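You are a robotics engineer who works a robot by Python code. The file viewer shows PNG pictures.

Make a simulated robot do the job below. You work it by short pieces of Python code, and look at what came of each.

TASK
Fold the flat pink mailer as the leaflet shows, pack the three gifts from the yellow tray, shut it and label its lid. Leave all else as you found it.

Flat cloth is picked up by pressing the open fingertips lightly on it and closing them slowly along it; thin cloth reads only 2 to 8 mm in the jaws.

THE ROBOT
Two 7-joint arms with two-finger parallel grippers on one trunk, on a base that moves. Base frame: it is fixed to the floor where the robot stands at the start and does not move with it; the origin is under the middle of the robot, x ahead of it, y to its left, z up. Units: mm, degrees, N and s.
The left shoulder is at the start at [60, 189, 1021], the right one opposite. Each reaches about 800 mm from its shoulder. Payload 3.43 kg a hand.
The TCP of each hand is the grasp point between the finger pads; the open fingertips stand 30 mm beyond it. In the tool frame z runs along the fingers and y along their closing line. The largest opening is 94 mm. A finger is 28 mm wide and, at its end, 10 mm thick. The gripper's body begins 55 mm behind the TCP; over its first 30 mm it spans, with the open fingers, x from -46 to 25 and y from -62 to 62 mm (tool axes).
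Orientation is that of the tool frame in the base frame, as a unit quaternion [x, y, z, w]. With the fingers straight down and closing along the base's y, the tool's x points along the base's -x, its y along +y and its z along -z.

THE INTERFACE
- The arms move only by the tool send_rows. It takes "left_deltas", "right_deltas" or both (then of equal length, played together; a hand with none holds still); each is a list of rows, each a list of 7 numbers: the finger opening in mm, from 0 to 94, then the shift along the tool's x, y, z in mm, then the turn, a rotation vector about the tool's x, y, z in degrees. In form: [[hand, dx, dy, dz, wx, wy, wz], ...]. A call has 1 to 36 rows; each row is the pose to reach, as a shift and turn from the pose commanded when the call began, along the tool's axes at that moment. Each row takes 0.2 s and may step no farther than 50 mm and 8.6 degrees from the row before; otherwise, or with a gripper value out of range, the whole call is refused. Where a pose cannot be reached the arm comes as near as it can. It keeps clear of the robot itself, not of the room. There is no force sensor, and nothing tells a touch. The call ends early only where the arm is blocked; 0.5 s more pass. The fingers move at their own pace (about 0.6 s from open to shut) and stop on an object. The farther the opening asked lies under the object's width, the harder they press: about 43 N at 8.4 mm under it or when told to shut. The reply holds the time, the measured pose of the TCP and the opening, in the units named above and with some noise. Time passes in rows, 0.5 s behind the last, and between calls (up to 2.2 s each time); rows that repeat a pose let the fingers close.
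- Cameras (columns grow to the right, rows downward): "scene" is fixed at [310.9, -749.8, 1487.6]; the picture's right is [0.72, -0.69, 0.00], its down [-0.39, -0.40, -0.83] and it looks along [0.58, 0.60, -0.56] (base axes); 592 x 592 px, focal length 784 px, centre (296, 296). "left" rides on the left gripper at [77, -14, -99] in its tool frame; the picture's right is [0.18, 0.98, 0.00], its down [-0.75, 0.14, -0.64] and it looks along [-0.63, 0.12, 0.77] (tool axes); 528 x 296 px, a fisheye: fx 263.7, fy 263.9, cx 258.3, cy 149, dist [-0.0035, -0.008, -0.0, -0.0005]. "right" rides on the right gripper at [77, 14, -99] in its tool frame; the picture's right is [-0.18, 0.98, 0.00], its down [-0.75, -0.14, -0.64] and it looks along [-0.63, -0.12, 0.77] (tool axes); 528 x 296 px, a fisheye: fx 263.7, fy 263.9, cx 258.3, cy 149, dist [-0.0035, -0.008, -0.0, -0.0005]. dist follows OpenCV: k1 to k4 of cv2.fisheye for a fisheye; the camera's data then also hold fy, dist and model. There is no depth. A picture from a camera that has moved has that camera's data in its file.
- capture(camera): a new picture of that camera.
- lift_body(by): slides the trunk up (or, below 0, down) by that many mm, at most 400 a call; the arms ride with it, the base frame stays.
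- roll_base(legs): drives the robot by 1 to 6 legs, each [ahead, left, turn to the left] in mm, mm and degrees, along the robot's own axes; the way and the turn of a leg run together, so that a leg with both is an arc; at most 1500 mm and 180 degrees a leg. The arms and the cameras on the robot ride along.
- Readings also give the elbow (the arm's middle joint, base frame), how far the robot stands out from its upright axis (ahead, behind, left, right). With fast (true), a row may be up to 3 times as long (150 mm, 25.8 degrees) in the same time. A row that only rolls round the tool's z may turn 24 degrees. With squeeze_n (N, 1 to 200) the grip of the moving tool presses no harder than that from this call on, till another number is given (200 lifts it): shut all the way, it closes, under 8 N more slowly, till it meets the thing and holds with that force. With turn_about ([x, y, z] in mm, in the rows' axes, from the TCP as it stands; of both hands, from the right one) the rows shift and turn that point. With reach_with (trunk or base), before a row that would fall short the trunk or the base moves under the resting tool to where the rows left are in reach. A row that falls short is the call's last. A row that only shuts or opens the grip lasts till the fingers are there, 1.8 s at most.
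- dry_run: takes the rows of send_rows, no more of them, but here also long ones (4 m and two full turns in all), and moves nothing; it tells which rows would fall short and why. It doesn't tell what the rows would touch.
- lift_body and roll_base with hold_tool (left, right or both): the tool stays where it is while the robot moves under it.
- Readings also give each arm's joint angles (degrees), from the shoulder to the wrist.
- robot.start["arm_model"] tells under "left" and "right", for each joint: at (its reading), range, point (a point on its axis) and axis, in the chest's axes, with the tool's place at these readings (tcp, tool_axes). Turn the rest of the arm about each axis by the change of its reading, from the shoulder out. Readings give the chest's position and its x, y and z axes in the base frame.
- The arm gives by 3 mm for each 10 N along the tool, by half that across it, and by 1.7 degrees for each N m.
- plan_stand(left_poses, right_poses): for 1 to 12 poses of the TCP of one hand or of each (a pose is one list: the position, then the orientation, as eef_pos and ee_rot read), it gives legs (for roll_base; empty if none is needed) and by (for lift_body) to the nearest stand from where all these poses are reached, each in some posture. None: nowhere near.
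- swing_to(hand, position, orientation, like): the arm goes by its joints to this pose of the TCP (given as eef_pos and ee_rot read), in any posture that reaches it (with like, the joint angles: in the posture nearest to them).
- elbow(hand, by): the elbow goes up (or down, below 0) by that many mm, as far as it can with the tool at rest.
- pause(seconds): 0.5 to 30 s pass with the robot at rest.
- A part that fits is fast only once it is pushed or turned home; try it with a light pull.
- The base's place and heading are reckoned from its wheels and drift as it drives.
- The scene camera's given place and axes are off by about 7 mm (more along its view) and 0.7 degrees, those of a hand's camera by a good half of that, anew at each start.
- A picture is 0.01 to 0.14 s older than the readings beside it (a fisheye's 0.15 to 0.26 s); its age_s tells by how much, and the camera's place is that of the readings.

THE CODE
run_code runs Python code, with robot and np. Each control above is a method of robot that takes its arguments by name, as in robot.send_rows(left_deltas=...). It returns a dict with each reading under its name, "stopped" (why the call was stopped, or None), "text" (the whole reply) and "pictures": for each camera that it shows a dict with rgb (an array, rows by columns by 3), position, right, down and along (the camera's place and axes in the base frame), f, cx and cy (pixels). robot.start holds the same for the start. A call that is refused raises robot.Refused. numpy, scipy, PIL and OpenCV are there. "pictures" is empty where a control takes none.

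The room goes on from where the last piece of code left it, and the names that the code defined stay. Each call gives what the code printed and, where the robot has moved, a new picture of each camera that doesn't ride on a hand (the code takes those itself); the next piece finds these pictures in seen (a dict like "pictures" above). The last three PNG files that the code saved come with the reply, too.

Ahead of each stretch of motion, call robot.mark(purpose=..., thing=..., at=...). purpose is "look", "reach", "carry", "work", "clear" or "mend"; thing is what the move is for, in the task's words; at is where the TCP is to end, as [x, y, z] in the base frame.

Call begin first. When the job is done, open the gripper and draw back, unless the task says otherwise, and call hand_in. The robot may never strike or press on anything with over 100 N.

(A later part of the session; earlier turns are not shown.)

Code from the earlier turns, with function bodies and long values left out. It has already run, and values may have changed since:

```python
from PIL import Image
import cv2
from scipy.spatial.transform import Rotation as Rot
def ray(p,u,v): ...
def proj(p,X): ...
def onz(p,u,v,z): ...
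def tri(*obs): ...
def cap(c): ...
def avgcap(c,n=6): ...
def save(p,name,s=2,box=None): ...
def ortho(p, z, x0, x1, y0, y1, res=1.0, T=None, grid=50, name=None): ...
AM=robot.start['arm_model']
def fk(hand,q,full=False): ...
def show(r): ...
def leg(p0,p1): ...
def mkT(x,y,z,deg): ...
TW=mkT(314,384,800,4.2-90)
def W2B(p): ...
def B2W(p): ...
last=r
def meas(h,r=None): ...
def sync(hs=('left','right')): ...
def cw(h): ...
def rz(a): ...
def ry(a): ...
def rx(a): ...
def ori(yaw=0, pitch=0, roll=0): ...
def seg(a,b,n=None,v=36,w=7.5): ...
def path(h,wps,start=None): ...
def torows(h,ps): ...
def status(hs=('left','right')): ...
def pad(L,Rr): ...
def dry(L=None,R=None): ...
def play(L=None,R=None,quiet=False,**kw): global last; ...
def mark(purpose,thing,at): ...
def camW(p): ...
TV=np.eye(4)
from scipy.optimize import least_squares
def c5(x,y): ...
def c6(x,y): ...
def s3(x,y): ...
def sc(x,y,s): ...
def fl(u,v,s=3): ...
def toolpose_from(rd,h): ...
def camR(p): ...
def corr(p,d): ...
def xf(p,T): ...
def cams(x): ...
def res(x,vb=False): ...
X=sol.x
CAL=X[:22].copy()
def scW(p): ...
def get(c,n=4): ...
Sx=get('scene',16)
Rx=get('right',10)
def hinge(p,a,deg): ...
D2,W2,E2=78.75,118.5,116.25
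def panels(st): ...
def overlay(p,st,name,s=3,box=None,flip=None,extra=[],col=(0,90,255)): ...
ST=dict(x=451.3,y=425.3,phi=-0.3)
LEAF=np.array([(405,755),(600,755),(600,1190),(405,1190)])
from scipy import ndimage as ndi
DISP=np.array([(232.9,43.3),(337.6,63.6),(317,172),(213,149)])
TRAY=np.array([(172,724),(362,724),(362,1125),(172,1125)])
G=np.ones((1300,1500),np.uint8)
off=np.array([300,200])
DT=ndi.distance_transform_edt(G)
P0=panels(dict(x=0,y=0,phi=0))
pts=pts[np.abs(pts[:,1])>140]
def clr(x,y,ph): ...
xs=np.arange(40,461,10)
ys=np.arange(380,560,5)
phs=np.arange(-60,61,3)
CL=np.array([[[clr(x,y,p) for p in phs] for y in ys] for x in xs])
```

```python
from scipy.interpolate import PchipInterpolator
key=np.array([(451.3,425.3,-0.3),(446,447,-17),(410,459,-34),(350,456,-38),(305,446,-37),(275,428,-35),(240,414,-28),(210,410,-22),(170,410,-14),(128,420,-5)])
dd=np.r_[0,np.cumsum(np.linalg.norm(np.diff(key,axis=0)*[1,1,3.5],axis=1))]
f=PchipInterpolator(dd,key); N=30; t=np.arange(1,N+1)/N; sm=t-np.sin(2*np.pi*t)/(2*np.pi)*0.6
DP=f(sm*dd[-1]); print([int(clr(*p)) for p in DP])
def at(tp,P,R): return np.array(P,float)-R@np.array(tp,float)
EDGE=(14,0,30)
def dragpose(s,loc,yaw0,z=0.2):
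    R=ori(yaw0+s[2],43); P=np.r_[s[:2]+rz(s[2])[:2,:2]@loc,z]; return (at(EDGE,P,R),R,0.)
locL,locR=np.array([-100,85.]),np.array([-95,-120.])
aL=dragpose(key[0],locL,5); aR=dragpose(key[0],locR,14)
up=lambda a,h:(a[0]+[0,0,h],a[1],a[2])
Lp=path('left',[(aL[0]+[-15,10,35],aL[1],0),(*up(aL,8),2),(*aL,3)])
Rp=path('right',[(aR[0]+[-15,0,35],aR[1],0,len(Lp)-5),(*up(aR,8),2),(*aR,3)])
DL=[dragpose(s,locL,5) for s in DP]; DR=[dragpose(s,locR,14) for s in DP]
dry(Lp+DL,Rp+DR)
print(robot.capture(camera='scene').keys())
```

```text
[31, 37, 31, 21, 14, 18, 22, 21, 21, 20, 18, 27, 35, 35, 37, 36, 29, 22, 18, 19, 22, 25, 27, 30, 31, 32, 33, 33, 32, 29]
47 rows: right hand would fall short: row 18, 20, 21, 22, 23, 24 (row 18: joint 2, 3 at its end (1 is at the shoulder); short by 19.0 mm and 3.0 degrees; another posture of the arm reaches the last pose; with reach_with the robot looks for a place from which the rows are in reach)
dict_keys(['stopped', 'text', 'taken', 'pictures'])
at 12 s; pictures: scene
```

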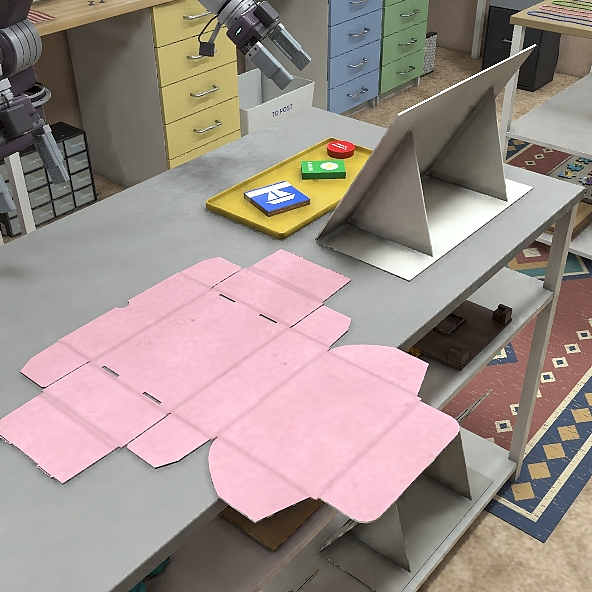

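```python
def dragpose(s,loc,yaw0,z=0.2):
    P=np.r_[s[:2]+rz(s[2])[:2,:2]@loc,z]
    R=ori(yaw0+s[2],np.interp(P[0],[40,200,360],[5,16,42])); return (at(EDGE,P,R),R,0.)
aL=dragpose(key[0],locL,5); aR=dragpose(key[0],locR,14)
Lp=path('left',[(aL[0]+[-15,10,35],aL[1],0),(*up(aL,8),2),(*aL,3)])
Rp=path('right',[(aR[0]+[-15,0,35],aR[1],0,len(Lp)-5),(*up(aR,8),2),(*aR,3)])
DL=[dragpose(s,locL,5) for s in DP]; DR=[dragpose(s,locR,14) for s in DP]
dry(Lp+DL,Rp+DR)
def steps(ps):
    return max(np.linalg.norm(a[0]-b[0]) for a,b in zip(ps,ps[1:])),max(np.degrees(Rot.from_matrix(a[1].T@b[1]).magnitude()) for a,b in zip(ps,ps[1:]))
print(steps(Lp+DL),steps(Rp+DR))
def ik(h,P,R,q0,chest=None,it=60,pref=None):
    # P,R in W
    c=B2W(last['chest position']) if chest is None else np.array(chest,float); Rc=TW[:3,:3].T@np.array(last['chest axes']).T
    Pt=Rc.T@(P-c); Rt=Rc.T@R; lo,hi=np.array(AM[h]['range']).T; q=np.array(q0,float)
    def fres(q):
        p,Rr=fk(h,q); return np.r_[(p-Pt),Rot.from_matrix(Rr@Rt.T).as_rotvec(degrees=True)*4,(q-q0)*0.01,(q[2]-q[1]*0.6)*0.01]
    s=least_squares(fres,np.clip(q,lo+.01,hi-.01),bounds=(lo,hi),max_nfev=it); return s.x,np.linalg.norm(s.fun[:6])
def iks(h,ps,k=4,chest=None,q=None):
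    q=np.array(last[h+'_joint angles']) if q is None else q
    for i,(P,R,w) in enumerate(ps):
        q,e=ik(h,P,R,q,chest)
        if i%k==k-1 or i==len(ps)-1: print(h,i,P.round(),q.round(),round(e,1))
iks('left',Lp+DL); iks('right',Rp+DR)
```

```text
47 rows: every row is in reach
(np.float64(34.6347908426672), np.float64(5.379778779984773)) (np.float64(24.49244494542749), np.float64(5.446179475227971))
left 3 [266. 763. 185.] [  7.  25.  19.  82. -37.  13.  43.] 0.0
left 7 [297. 642. 126.] [ -6.  35.  20.  72. -49.  17.  61.] 0.0
left 11 [328. 520.  67.] [-17.  51.  23.  48. -37.  25.  53.] 0.0
left 15 [343. 510.  35.] [-17.  58.  30.  29. -32.  30.  47.] 0.0
left 19 [350. 529.  32.] [-14.  56.  33.  30. -26.  23.  36.] 0.0
left 23 [366. 560.  32.] [-8. 58. 32. 27.  5. 22. -7.] 0.0
left 27 [365. 590.  32.] [ -1.  61.  37.  12.  31.  36. -47.] 0.0
left 31 [284. 579.  33.] [ -3.  43.  35.  47.  27.  31. -47.] 0.0
left 35 [194. 533.  33.] [-14.  37.  25.  71.   3.  32. -10.] 0.0
left 39 [114. 517.  32.] [-20.  31.  21.  90.  -4.  29.  14.] 0.0
left 43 [ 68. 513.  32.] [-23.  29.  18.  99.  -5.  28.  26.] 0.0
left 46 [ 47. 513.  31.] [-24.  28.  17. 104.  -5.  27.  30.] 0.0
right 3 [224. 361. 149.] [ -7.  28.  16.  80.   7.  28. -11.] 0.0
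right 7 [278. 332. 108.] [ -2.  36.  21.  69.  20.  21. -28.] 0.0
right 11 [332. 304.  67.] [  2.  47.  26.  50.  35.  20. -46.] 0.0
right 15 [347. 304.  35.] [  2.  54.  30.  38.  31.  22. -42.] 0.0
right 19 [336. 323.  32.] [ -2.  51.  30.  43.  17.  18. -22.] 0.0
right 23 [313. 361.  33.] [ -9.  48.  31.  46. -17.  21.  25.] 0.0
right 27 [261. 414.  33.] [-18.  46.  29.  49. -25.  37.  54.] 0.0
right 31 [173. 409.  33.] [-17.  36.  26.  72. -15.  36.  50.] 0.0
right 35 [107. 349.  32.] [-9. 29. 20. 96. -7. 26. 28.] 0.0
right 39 [ 65. 320.  31.] [ -4.  26.  17. 107.  -1.  23.   6.] 0.0
right 43 [ 43. 311.  31.] [ -3.  25.  16. 113.   1.  21.  -6.] 0.0
right 46 [ 34. 311.  31.] [ -3.  24.  15. 115.   2.  20. -10.] 0.0
at 12 s; pictures: scene
```

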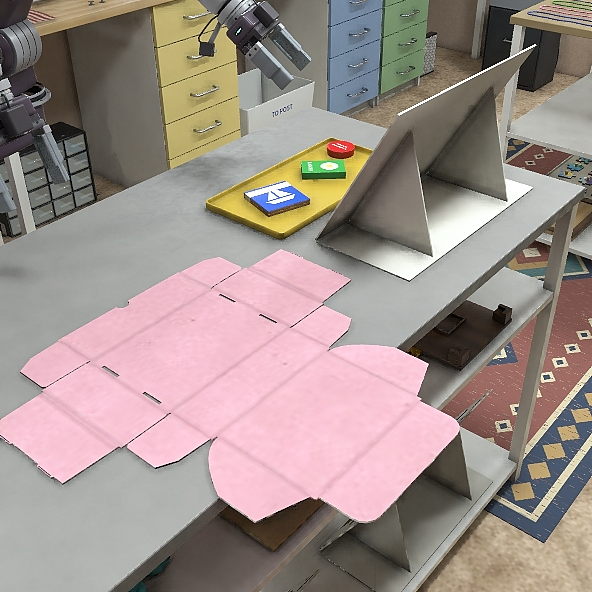

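```python
locL=np.array([-106,80.])
aL=dragpose(key[0],locL,12)
Lp=path('left',[(aL[0]+[-15,10,35],aL[1],0),(*up(aL,8),2),(*aL,3)])
Rp=path('right',[(aR[0]+[-15,0,35],aR[1],0,len(Lp)-5),(*up(aR,8),2),(*aR,3)])
DL=[dragpose(s,locL,12) for s in DP]
dry(Lp+DL,Rp+DR)
mark('reach','pink mailer',aL[0])
play(Lp,Rp)
def look(st=None,cs=('left','right'),extra=[],s=2.5):
    global PIC
    PIC={c:get(c) for c in ('scene','left','right')}
    for c in cs: overlay(PIC[c],st,c[0]+'.png',s=(2 if c=='scene' else s),extra=extra)
look(ST)
```

```text
47 rows: every row is in reach
["left joints allow a turn about the tool's z of: [230.0, -120.0]", "right joints allow a turn about the tool's z of: [220.0, -130.0]"]
left at [336.7 503.3  36.1] err [-0.8 -0.9  3.9] rot err [ 0.  -0.2 -0.1] w 0.0 q [-19.6, 61.8, 17.7, 38.7, -39.5, 33.2, 61.1]
right at [346.1 302.2  35.3] err [-0.6 -1.4  3.3] rot err [-0.2  0.   0. ] w 0.2 q [1.7, 57.9, 15.7, 51.3, 37.3, 18.4, -49.0]
chest [-377.5  490.6  220.5] t 15.8
at 16 s; pictures: scene, l.png, r.png
```

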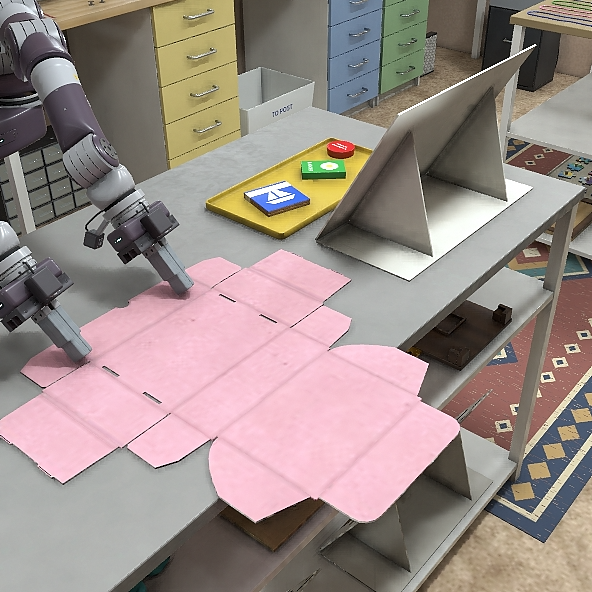

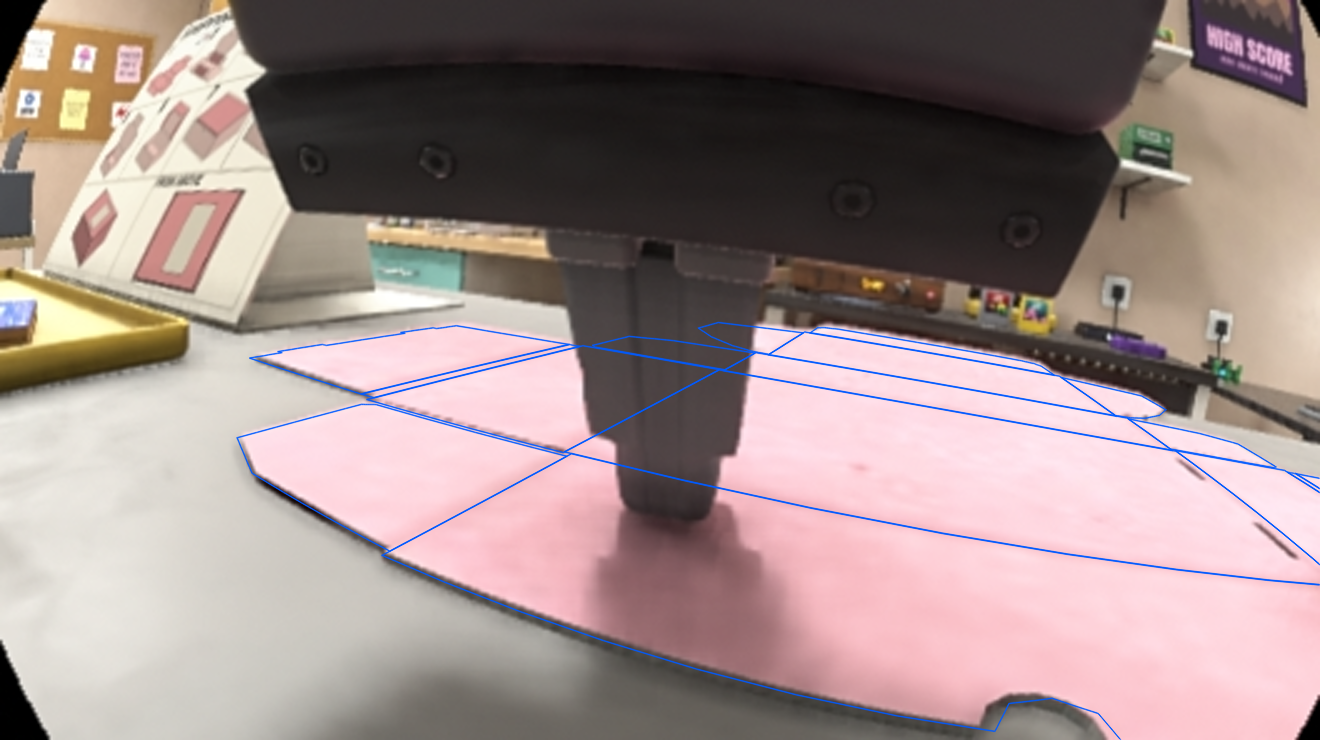

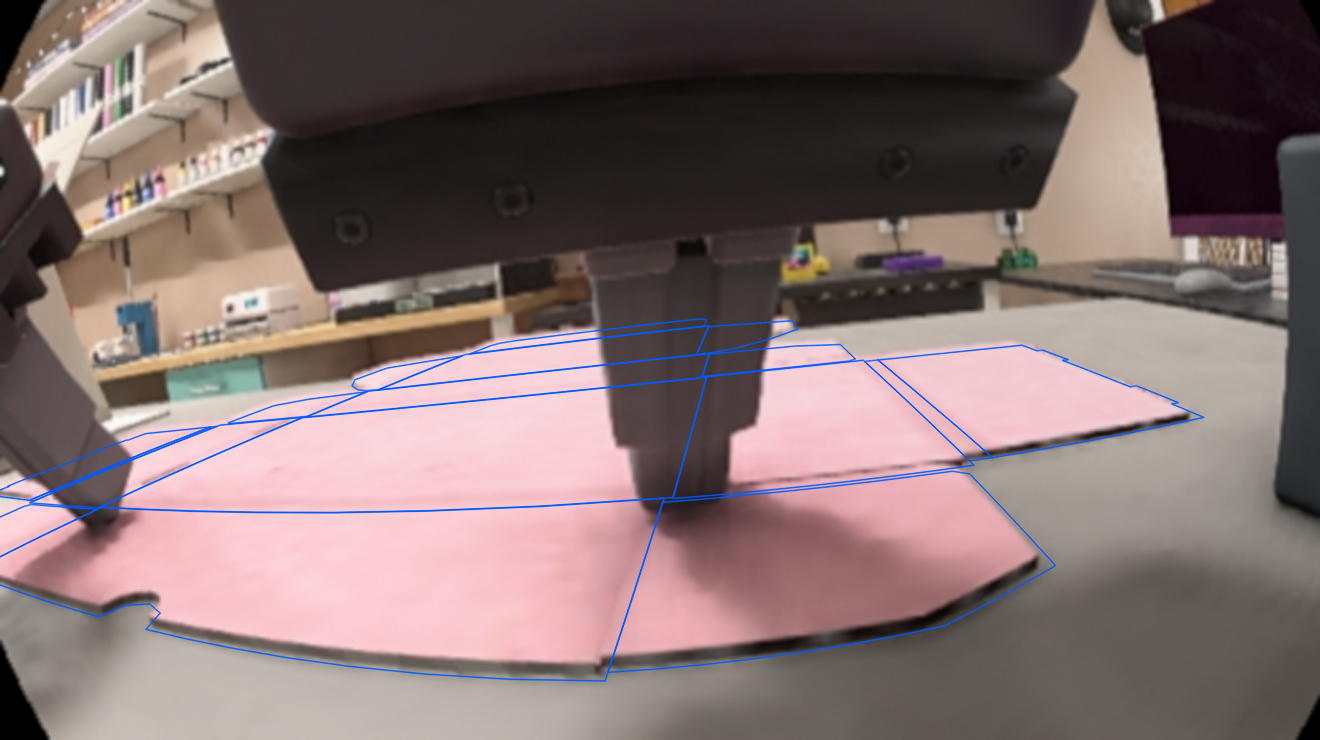

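```python
DL=[dragpose(s,locL,12,1.2) for s in DP]; DR=[dragpose(s,locR,14,1.0) for s in DP]
k=15
mark('carry','pink mailer',DL[-1][0])
play(DL[:k],DR[:k])
ST=dict(x=DP[k-1][0],y=DP[k-1][1],phi=DP[k-1][2],z=2.5); print(ST)
look(ST,('scene','right'))
```

```text
["left joints allow a turn about the tool's z of: [140.0, -210.0]", "right joints allow a turn about the tool's z of: [120.0, -220.0]"]
left at [275.5 578.5  36.3] err [-1.6  0.5  2.1] rot err [ 0.2 -0.1  0.3] w 0.0 q [-5.3, 46.5, 18.1, 66.7, 22.7, 22.3, -37.3]
right at [170.7 408.2  32.5] err [-1.9 -0.6 -1. ] rot err [ 0.3  0.  -0. ] w 0.2 q [-17.1, 40.8, 14.6, 81.0, -15.1, 33.7, 50.9]
chest [-376.1  491.6  222.8] t 19.3
{'x': np.float64(314.90738688688805), 'y': np.float64(449.138370271113), 'phi': np.float64(-37.335710629567444), 'z': 2.5}
at 19 s; pictures: scene, s.png, r.png
```

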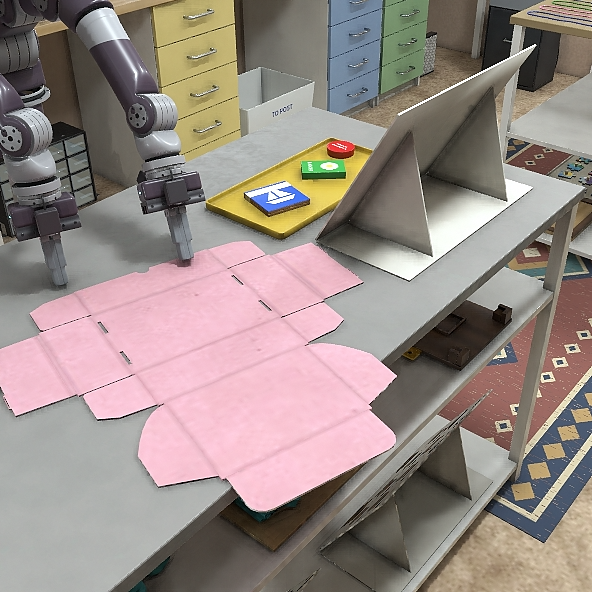

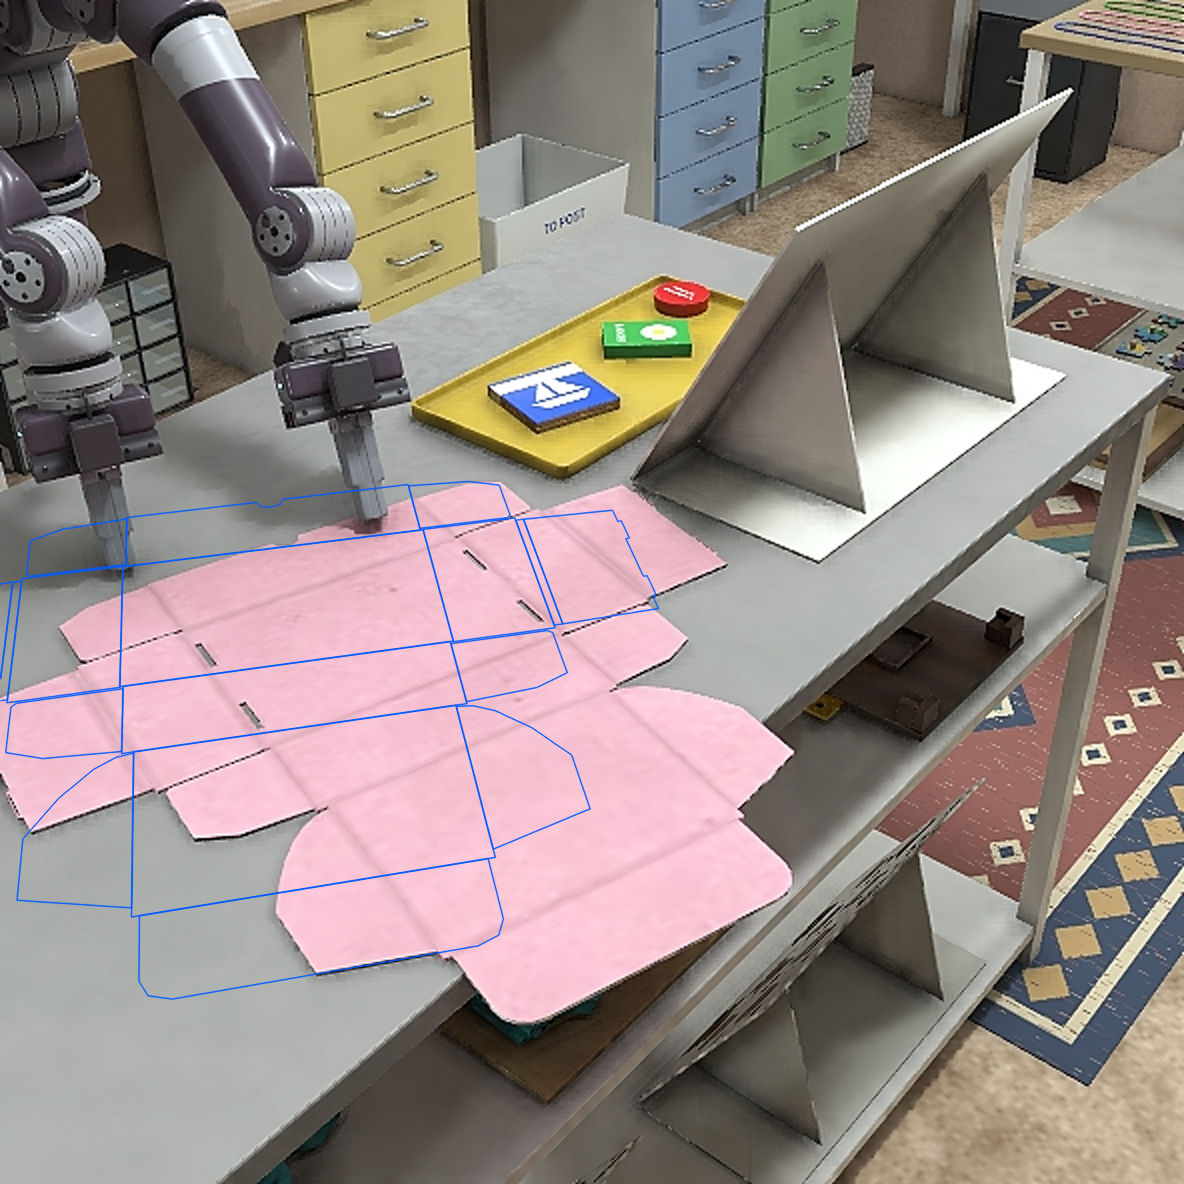

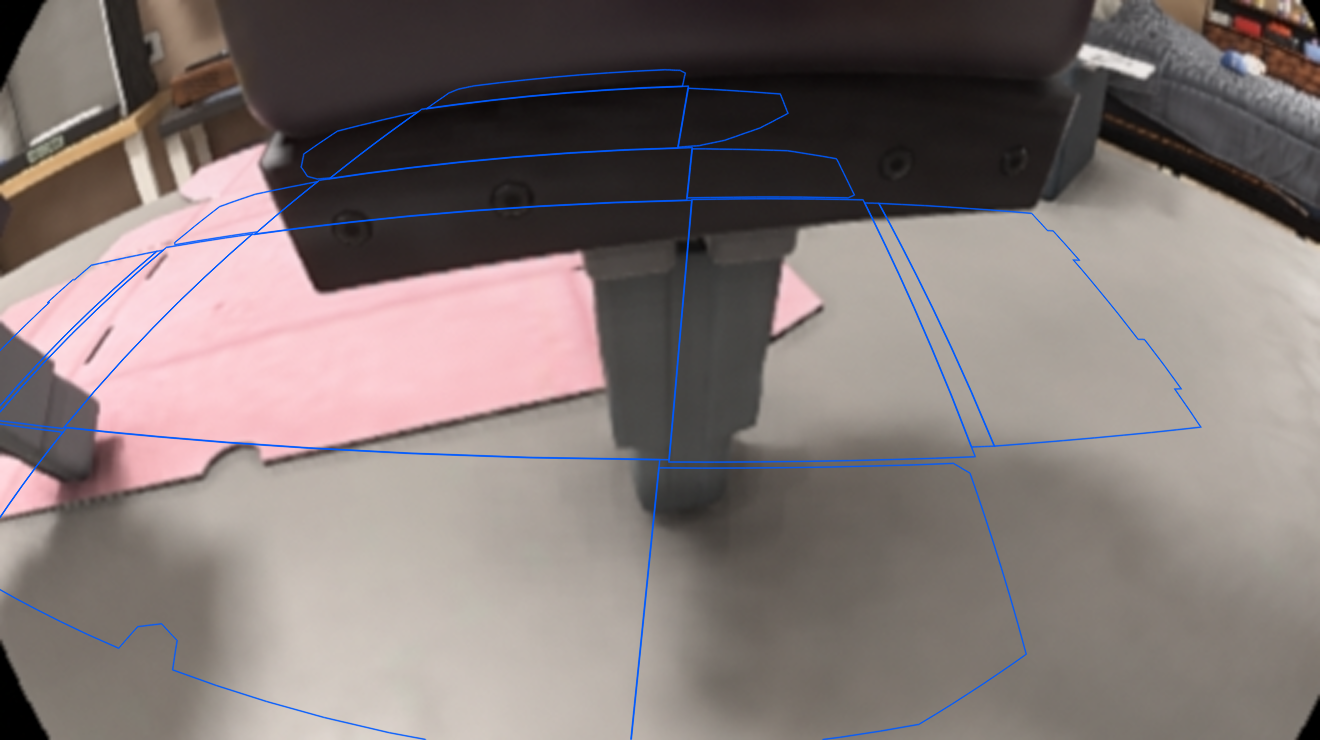

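```python
def pink(p):
    a=p['rgb'].astype(float); return np.clip((a[...,0]-a[...,1]-8)/25,0,1)*(a[...,2]>a[...,1]-5)*(a[...,0]>120)
def render(p,st,s=2,skip=()):
    H,Wd=p['rgb'].shape[:2]; m=np.zeros((H*s,Wd*s),np.uint8)
    for k,V in panels(st).items():
        if k in skip: continue
        Q=np.concatenate([np.linspace(V[i],V[(i+1)%len(V)],5) for i in range(len(V))]); uv=(proj(p,Q)+.5)*s-.5
        cv2.fillPoly(m,[np.round(uv*16).astype(np.int32)],255,cv2.LINE_8,4)
    return cv2.resize(m,(Wd,H),interpolation=cv2.INTER_AREA)/255.
from scipy.optimize import minimize
def fitflat(st,p,keys=('x','y','phi'),step=(10,10,3)):
    M=pink(p); M[:225]=0
    def c(v): s=dict(st); s.update(zip(keys,v)); return np.abs(render(p,s)-M).sum()
    v=np.array([st.get(k,0) for k in keys],float)
    o=minimize(c,v,method='Nelder-Mead',options=dict(initial_simplex=np.vstack([v,v+np.diag(step)]),xatol=.05,fatol=.5))
    s=dict(st); s.update(zip(keys,[round(float(a),1) for a in o.x])); return s
ST=fitflat(dict(x=410,y=480,phi=-19,z=2.2),PIC['scene']); print(ST,clr(ST['x'],ST['y'],ST['phi']))
def loc(P,st=None):
    st=st or ST; return rz(-st['phi'])@(np.array(P,float)-[st['x'],st['y'],0])
def tool(h,tp): P,R,_=meas(h); return P+R@np.array(tp,float)
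print(loc(tool('left',EDGE)),loc(tool('right',EDGE)))
overlay(PIC['scene'],ST,'s.png',s=2,extra=[np.c_[DISP,[0.6]*4],np.c_[TRAY,[.6]*4]])
overlay(PIC['left'],ST,'l.png',s=2.5)
d=np.abs(PIC['scene']['rgb'].astype(int)-Sx['rgb']).sum(2); save(np.clip(d*2,0,255).astype(np.uint8),'d.png',1.5)
```

```text
{'x': 395.1, 'y': 464.7, 'phi': -17.1, 'z': 2.2} 6.0
[-145.6   73.4    3.3] [-204.4 -119.2    0.1]
at 19 s; pictures: s.png, l.png, d.png
```

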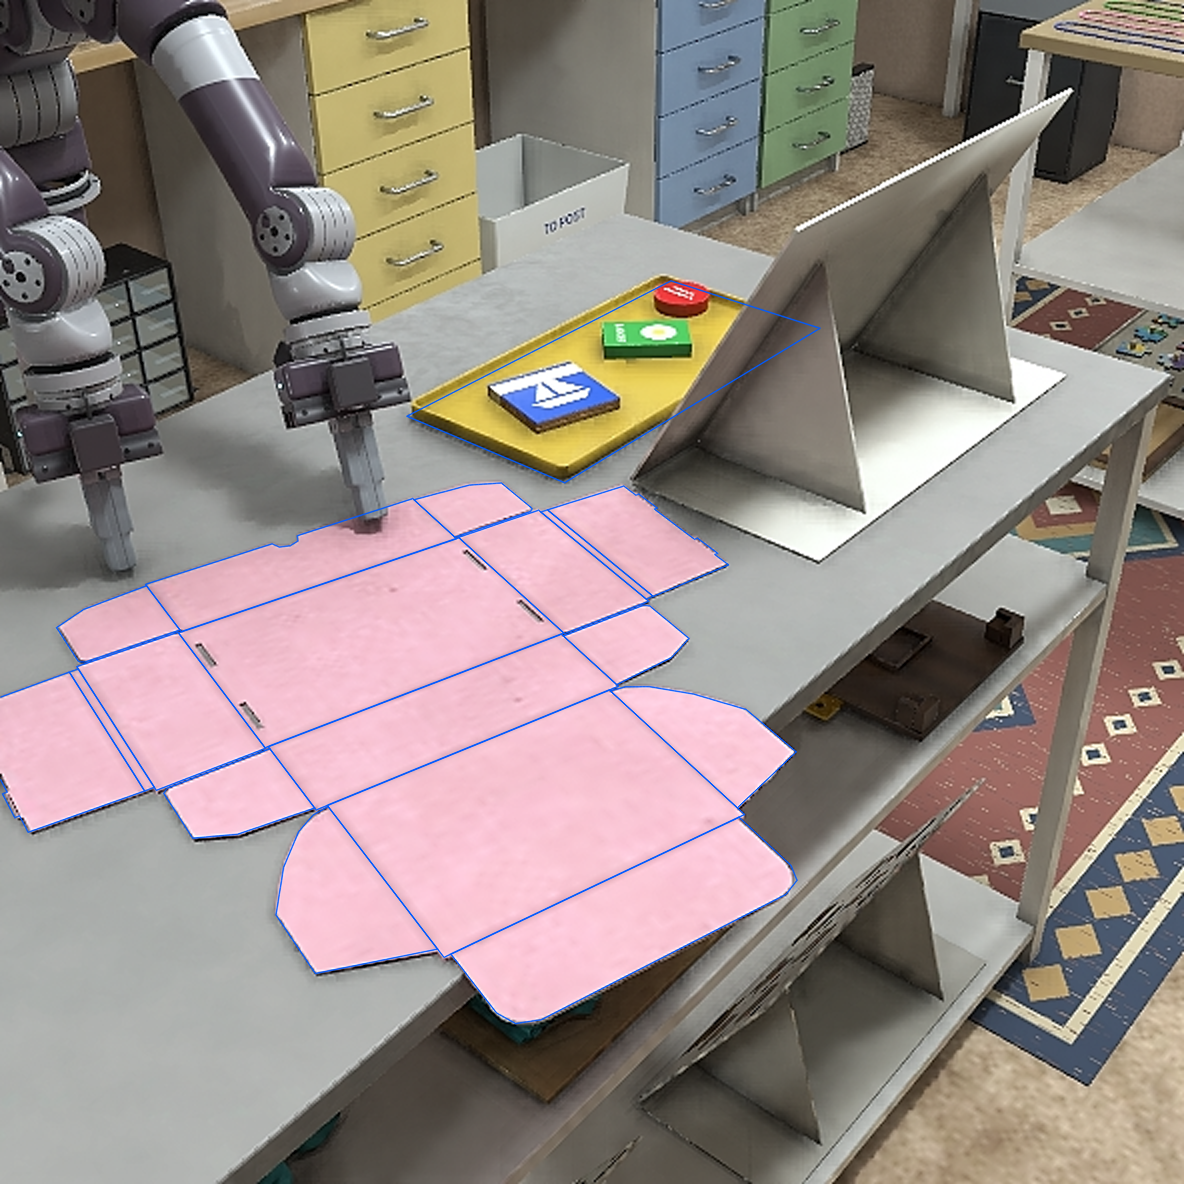

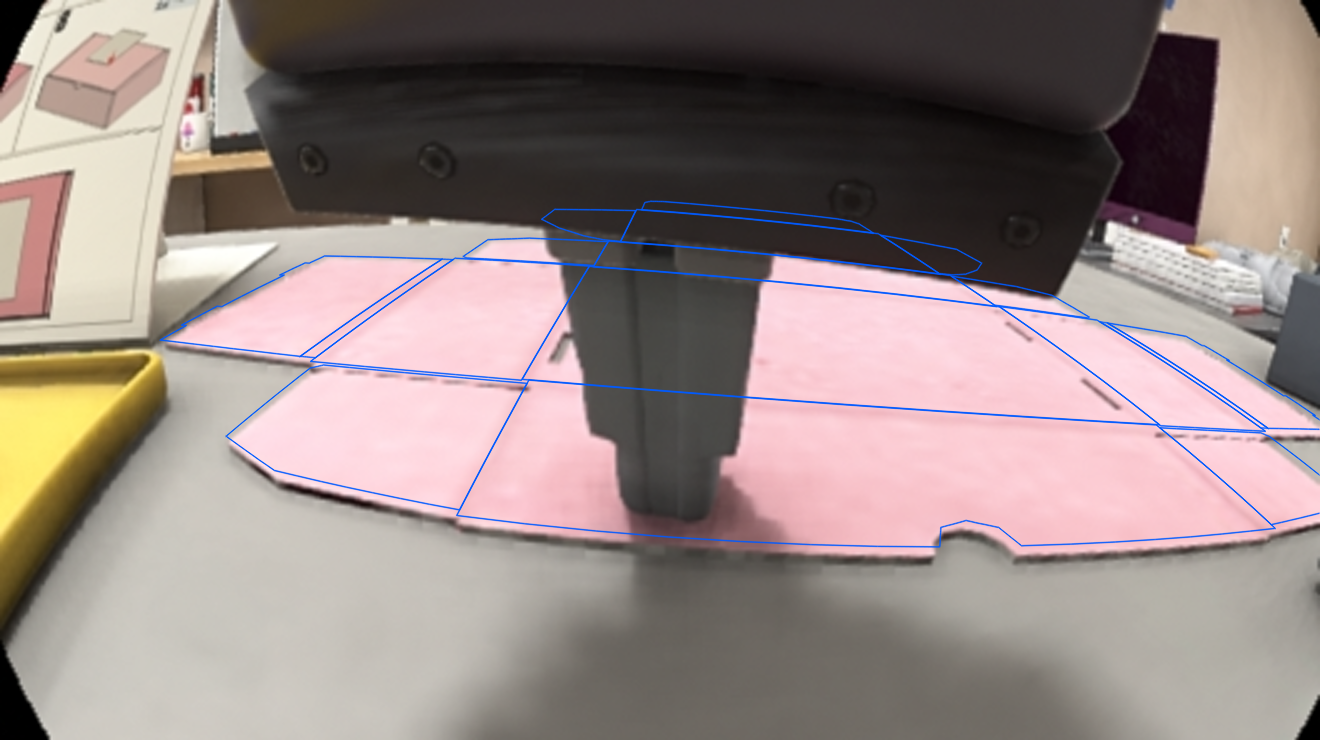

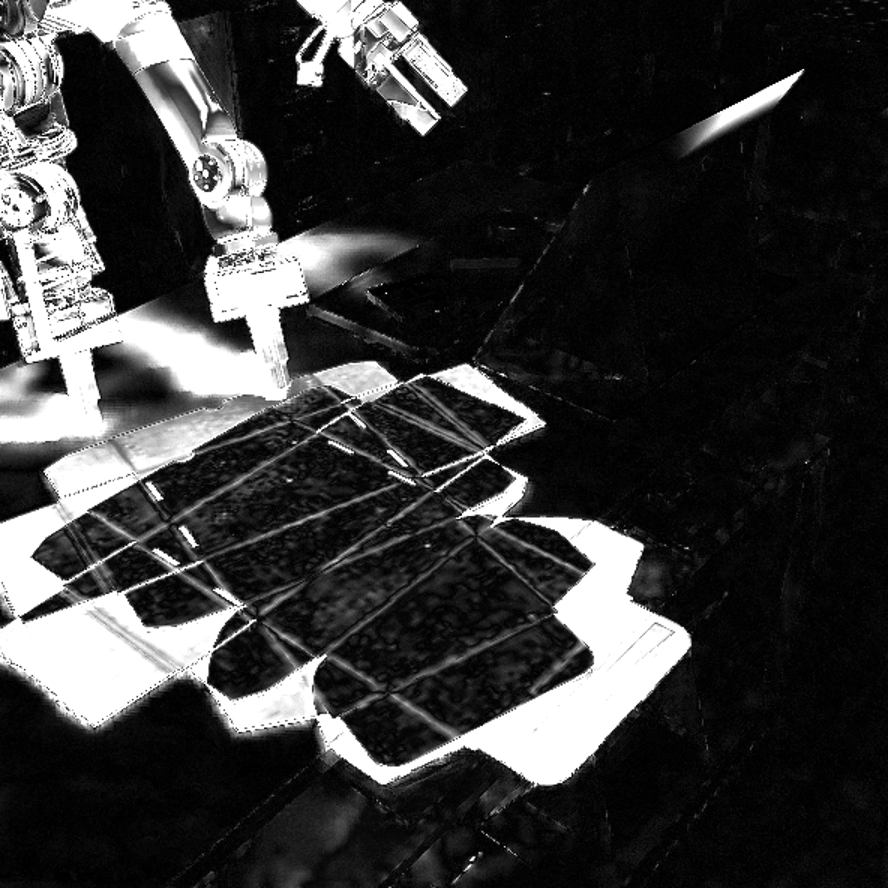

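```python
key=np.array([(ST['x'],ST['y'],ST['phi']),(384,458,-27),(350,456,-37.5),(305,446,-37),(275,428,-35),(240,414,-28),(210,410,-22),(170,410,-14),(128,420,-5)])
dd=np.r_[0,np.cumsum(np.linalg.norm(np.diff(key,axis=0)*[1,1,3.5],axis=1))]
f=PchipInterpolator(dd,key); N=34; t=np.arange(1,N+1)/N
DP=f(t*dd[-1]); print([int(clr(*p)) for p in DP])
locL,locR=np.array([-98,70.]),np.array([-60,-130.])
zz=-2.0
aL=dragpose(key[0],locL,12,zz); aR=dragpose(key[0],locR,14,zz-1)
Lp=path('left',[(cw('left')[0]+[5,0,12],None,0,2),(*up(aL,14),4),(*aL,3)])
Rp=path('right',[(cw('right')[0]+[15,-5,16],None,0,2),(*up(aR,15),4),(*aR,3)])
DL=[dragpose(s,locL,12,zz) for s in DP]; DR=[dragpose(s,locR,14,zz-1) for s in DP]
print(steps(Lp+DL),steps(Rp+DR)); dry(Lp+DL,Rp+DR)
mark('mend','pink mailer',aR[0])
play(Lp,Rp)
print(loc(tool('left',EDGE)),loc(tool('right',EDGE)))
k=9
mark('carry','pink mailer',DL[-1][0])
play(DL[:k],DR[:k])
look(None,())
print(DP[k-1]); ST=fitflat(dict(x=DP[k-1][0],y=DP[k-1][1],phi=DP[k-1][2],z=2.2),PIC['scene']); print(ST,clr(ST['x'],ST['y'],ST['phi']))
print(loc(tool('left',EDGE)),loc(tool('right',EDGE)))
overlay(PIC['right'],ST,'r.png',s=2.5)
```

```text
[9, 13, 12, 8, 15, 23, 31, 34, 34, 36, 37, 36, 36, 36, 34, 30, 27, 24, 21, 19, 18, 19, 19, 20, 22, 24, 25, 27, 29, 29, 31, 33, 33, 29]
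(np.float64(11.693534216970564), np.float64(5.347352072870445)) (np.float64(29.28249805337163), np.float64(6.833081380625668))
43 rows: every row is in reach
["left joints allow a turn about the tool's z of: [190.0, -150.0]", "right joints allow a turn about the tool's z of: [150.0, -200.0]"]
left at [316.2 560.6  34.2] err [ 0.4 -0.3  3.7] rot err [-0.4 -0.3  0.2] w 0.0 q [-10.2, 53.4, 14.5, 61.4, -15.0, 15.2, 20.2]
right at [295.2 357.5  36. ] err [-0.2 -0.8  6.2] rot err [ 0.2 -0.3  0.1] w 0.2 q [-8.5, 52.8, 11.1, 66.5, -16.5, 18.2, 24.2]
chest [-377.7  492.3  222.8] t 21.4
[-97.3  69.7   1.7] [ -59.9 -130.6    3.2]
["left joints allow a turn about the tool's z of: [130.0, -220.0]", "right joints allow a turn about the tool's z of: [120.0, -220.0]"]
left at [304.3 575.3  35.1] err [-0.5  2.5  4.4] rot err [-0.1 -0.7  0.4] w 0.0 q [-4.7, 49.8, 19.7, 59.5, 30.7, 20.7, -44.9]
right at [223.1 386.8  35. ] err [ 2.  -0.6  5.1] rot err [-0.1 -1.  -0.1] w 0.2 q [-14.7, 45.7, 14.6, 71.3, -20.8, 33.8, 52.6]
chest [-376.5  491.8  224.3] t 23.6
[344.6 455.4 -37.5]
{'x': 360.3, 'y': 462.2, 'phi': -30.2, 'z': 2.2} 18.0
[-99.8  70.1   2.4] [ -83.6 -134.3    2. ]
at 24 s; pictures: scene, r.png
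```

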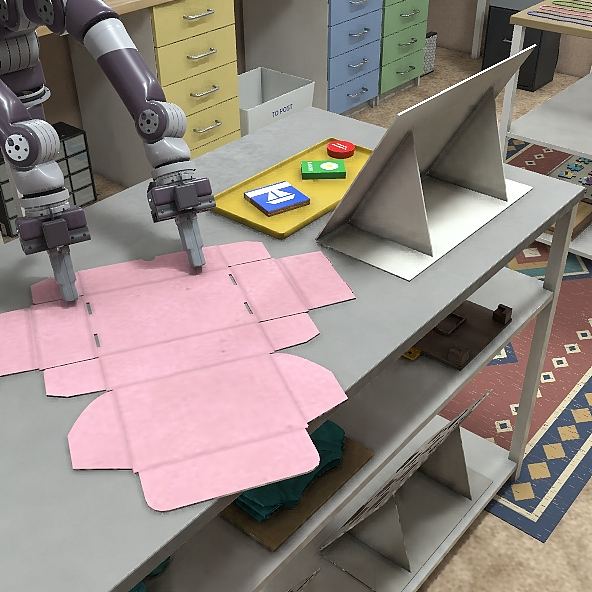

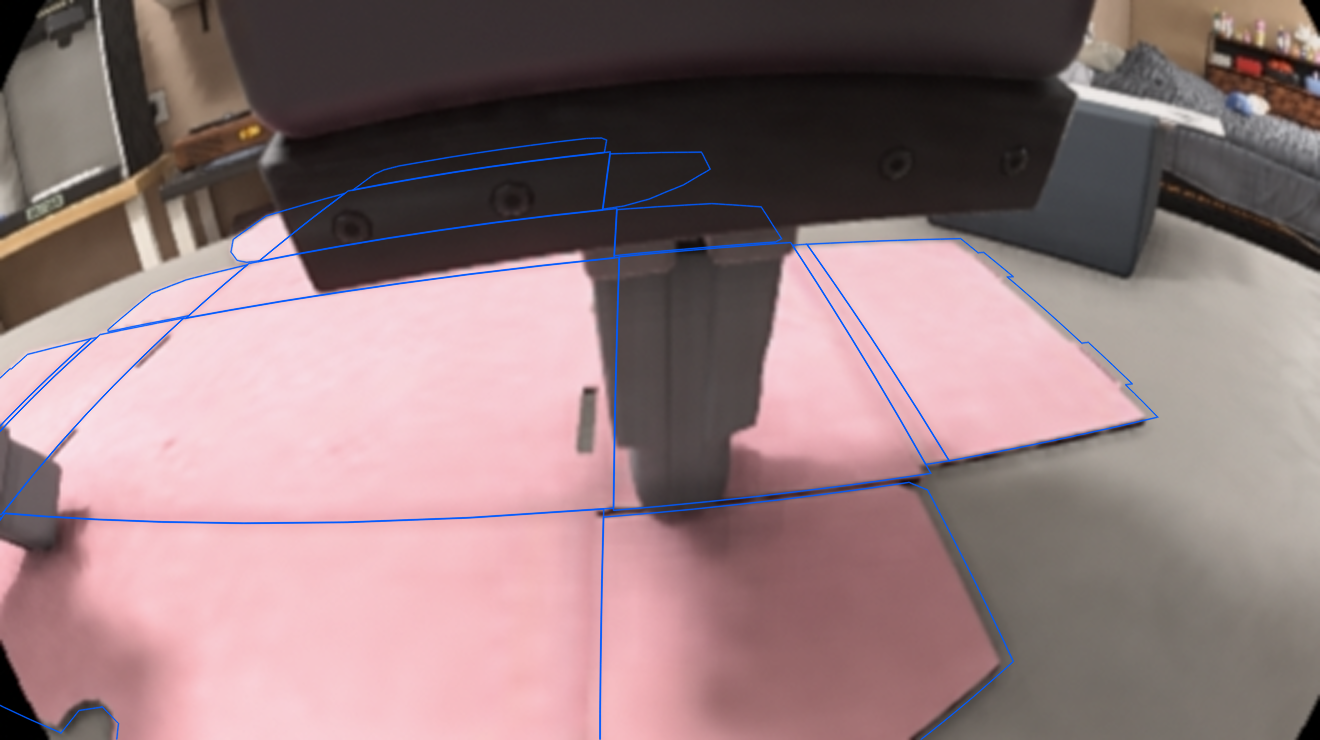

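```python
def fitflat(st,p,keys=('x','y','phi'),step=(10,10,3)):
    M=pink(p); M[:200]=0
    def c(v): s=dict(st); s.update(zip(keys,v)); return np.abs(render(p,s)-M).sum()
    v=np.array([st.get(k,0) for k in keys],float)
    for rep in range(2):
        o=minimize(c,v,method='Nelder-Mead',options=dict(initial_simplex=np.vstack([v,v+np.diag(step)/(1+2*rep)]),xatol=.05,fatol=.5)); v=o.x
    s=dict(st); s.update(zip(keys,[round(float(a),1) for a in o.x])); return s
def dragto(keys,n,zl=-1.5,zr=-3.0,go=True):
    global ST
    k=np.array([(ST['x'],ST['y'],ST['phi'])]+keys); d=np.r_[0,np.cumsum(np.linalg.norm(np.diff(k,axis=0)*[1,1,3.5],axis=1))]
    D=PchipInterpolator(d,k)(np.arange(1,n+1)/n*d[-1]); print('clr',[int(clr(*p)) for p in D])
    out={}
    for h,z in(('left',zl),('right',zr)):
        P,R,_=cw(h); l=loc(P+R@EDGE)[:2]; yaw=np.degrees(np.arctan2(-R[0,1],R[1,1]))-ST['phi']
        out[h]=[dragpose(s,l,yaw,z) for s in D]
    if not go: return dry(out['left'],out['right'])
    play(out['left'],out['right'])
    look(None,()); ST=fitflat(dict(x=D[-1][0],y=D[-1][1],phi=D[-1][2],z=2.2),PIC['scene'])
    print(ST,clr(ST['x'],ST['y'],ST['phi']),loc(tool('left',EDGE)),loc(tool('right',EDGE)))
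dragto([(335,452,-37),(295,440,-37.5)],9,zl=-0.5)
overlay(PIC['right'],ST,'r.png',s=2.5)
```

```text
clr [24, 29, 32, 34, 33, 33, 34, 34, 39]
["left joints allow a turn about the tool's z of: [130.0, -210.0]", "right joints allow a turn about the tool's z of: [110.0, -230.0]"]
left at [257.3 554.4  36.8] err [-0.8  0.3  4.2] rot err [-0.1 -0.   0.4] w 0.0 q [-7.2, 45.4, 19.7, 65.2, 22.0, 27.7, -41.3]
right at [152.9 381.6  34.3] err [2.2 0.1 5. ] rot err [ 0.2 -0.6 -0. ] w 0.2 q [-14.7, 35.7, 19.0, 83.7, -15.3, 33.0, 56.2]
chest [-376.6  492.1  224.4] t 25.9
{'x': 306.2, 'y': 445.1, 'phi': -35.6, 'z': 2.2} 31.016124838541646 [-103.1   60.4    3.7] [ -94.9 -141.2    2. ]
at 26 s; pictures: scene, r.png
```

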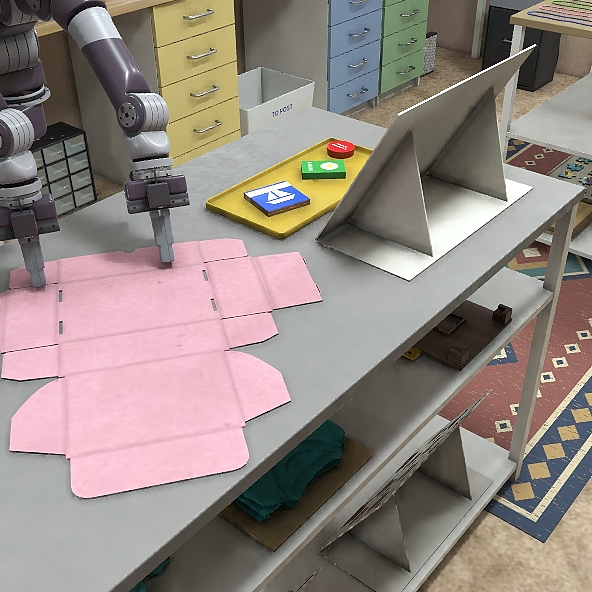

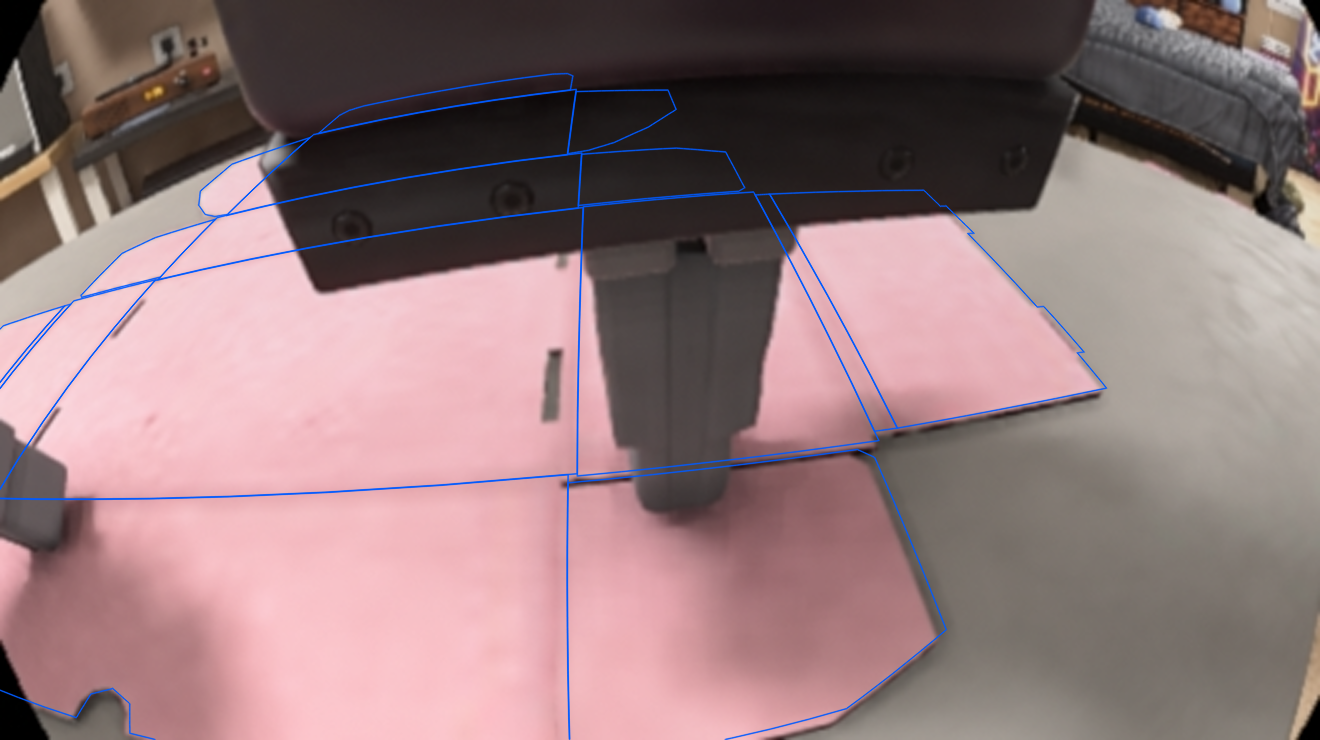

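```python
dragto([(272,422,-34.5),(232,406,-27)],11,zl=-1.5,zr=-2.5)
overlay(PIC['scene'],ST,'s.png',s=2,extra=[np.c_[DISP,[0.6]*4],np.c_[TRAY,[.6]*4]])
```

```text
clr [28, 28, 29, 26, 24, 21, 18, 16, 15, 13, 13]
["left joints allow a turn about the tool's z of: [160.0, -170.0]", "right joints allow a turn about the tool's z of: [140.0, -200.0]"]
left at [172.9 505.6  35.7] err [-1.3  1.7  4.7] rot err [ 0.1 -0.1  0.2] w 0.0 q [-17.7, 37.9, 20.5, 76.5, 1.7, 31.2, -6.0]
right at [ 91.4 320.3  34.3] err [1.4 1.3 5.2] rot err [ 0.4 -0.4 -0. ] w 0.2 q [-5.7, 25.5, 23.1, 98.2, -7.0, 25.7, 32.5]
chest [-377.   492.   224.4] t 28.5
{'x': 246.7, 'y': 409.8, 'phi': -29.0, 'z': 2.2} 14.317821063276353 [-117.4   47.5    3.2] [-102.1 -154.5    2.6]
at 28 s; pictures: scene, s.png
```

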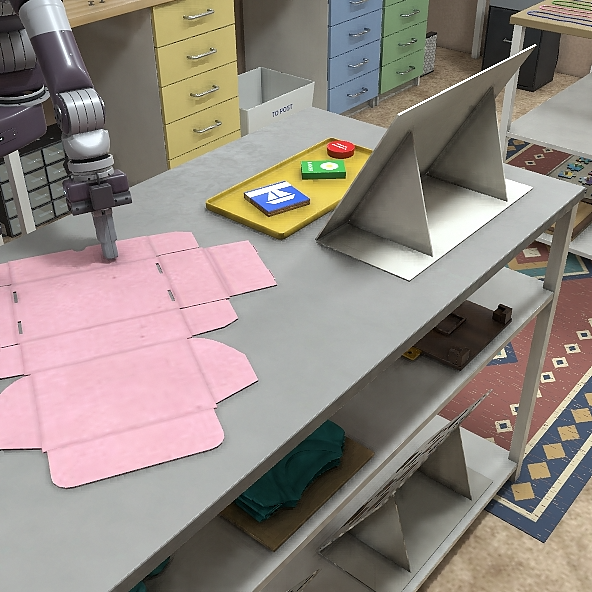

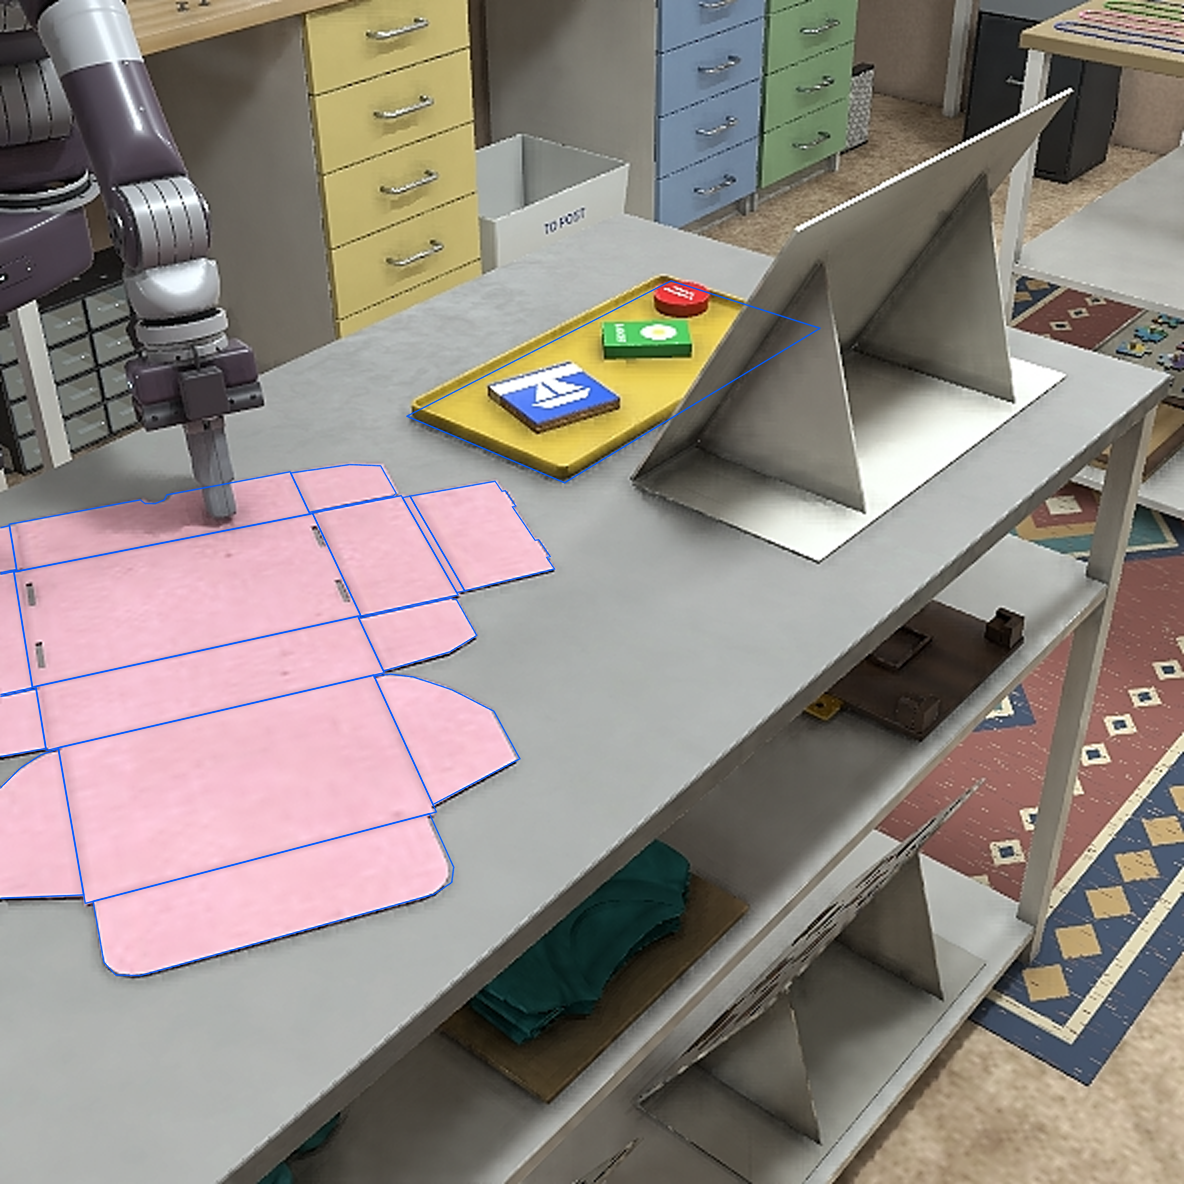

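```python
s0=np.array([ST['x'],ST['y'],ST['phi']])
aL=dragpose(s0,np.array([20,125.]),8,-1.5); aR=dragpose(s0,np.array([45,-85.]),14,-2.5)
Lp=path('left',[(cw('left')[0]+[12,0,16],None,0,1),(*up(aL,15),4),(*aL,3)])
Rp=path('right',[(cw('right')[0]+[12,0,16],None,0,1),(*up(aR,15),4),(*aR,3)])
print(steps([cw('left')]+Lp),steps([cw('right')]+Rp)); dry(Lp,Rp)
mark('reach','pink mailer',aL[0]); play(Lp,Rp)
mark('carry','pink mailer',[30,590,30])
dragto([(205,412,-21),(165,413,-12)],12,zl=-1.5,zr=-2.0)
overlay(PIC['scene'],ST,'s.png',s=2,extra=[np.c_[DISP,[0.6]*4],np.c_[TRAY,[.6]*4]])
overlay(PIC['right'],ST,'r.png',s=2.5,extra=[np.c_[DISP,[0.6]*4]])
```

```text
(np.float64(33.19239680287725), np.float64(5.669049230645577)) (np.float64(35.97746640876881), np.float64(4.262988868866481))
8 rows: every row is in reach
["left joints allow a turn about the tool's z of: [150.0, -190.0]", "right joints allow a turn about the tool's z of: [140.0, -200.0]"]
left at [316.8 512.2  35. ] err [-2.   0.4  4. ] rot err [-0.2 -0.2 -0. ] w 0.0 q [-11.7, 55.0, 16.3, 54.8, 15.0, 18.1, -20.3]
right at [245.3 311.6  36.1] err [-0.5 -1.8  5.5] rot err [-0.2 -0.1  0.2] w 0.2 q [-5.4, 45.3, 15.8, 71.3, -16.8, 26.3, 32.3]
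chest [-377.2  491.9  223.2] t 30.3
clr [15, 17, 18, 20, 21, 24, 26, 27, 26, 26, 26, 27]
["left joints allow a turn about the tool's z of: [190.0, -150.0]", "right joints allow a turn about the tool's z of: [170.0, -170.0]"]
left at [216.4 531.5  36.1] err [1.7 0.7 4.8] rot err [-0.3 -0.4  0.2] w 0.0 q [-15.4, 41.8, 19.3, 71.2, -7.8, 30.0, 19.5]
right at [198.6 319.9  35.4] err [ 1.7 -0.8  4.8] rot err [ 0.1 -0.3 -0.2] w 0.2 q [-3.6, 39.7, 16.7, 79.7, -0.1, 28.0, 0.1]
chest [-376.7  491.3  222.2] t 33.2
{'x': 196.9, 'y': 416.8, 'phi': -22.5, 'z': 2.2} 14.142135623730951 [-29.6 112.    3.2] [ 33.7 -91.    2.7]
at 33 s; pictures: scene, s.png, r.png
```

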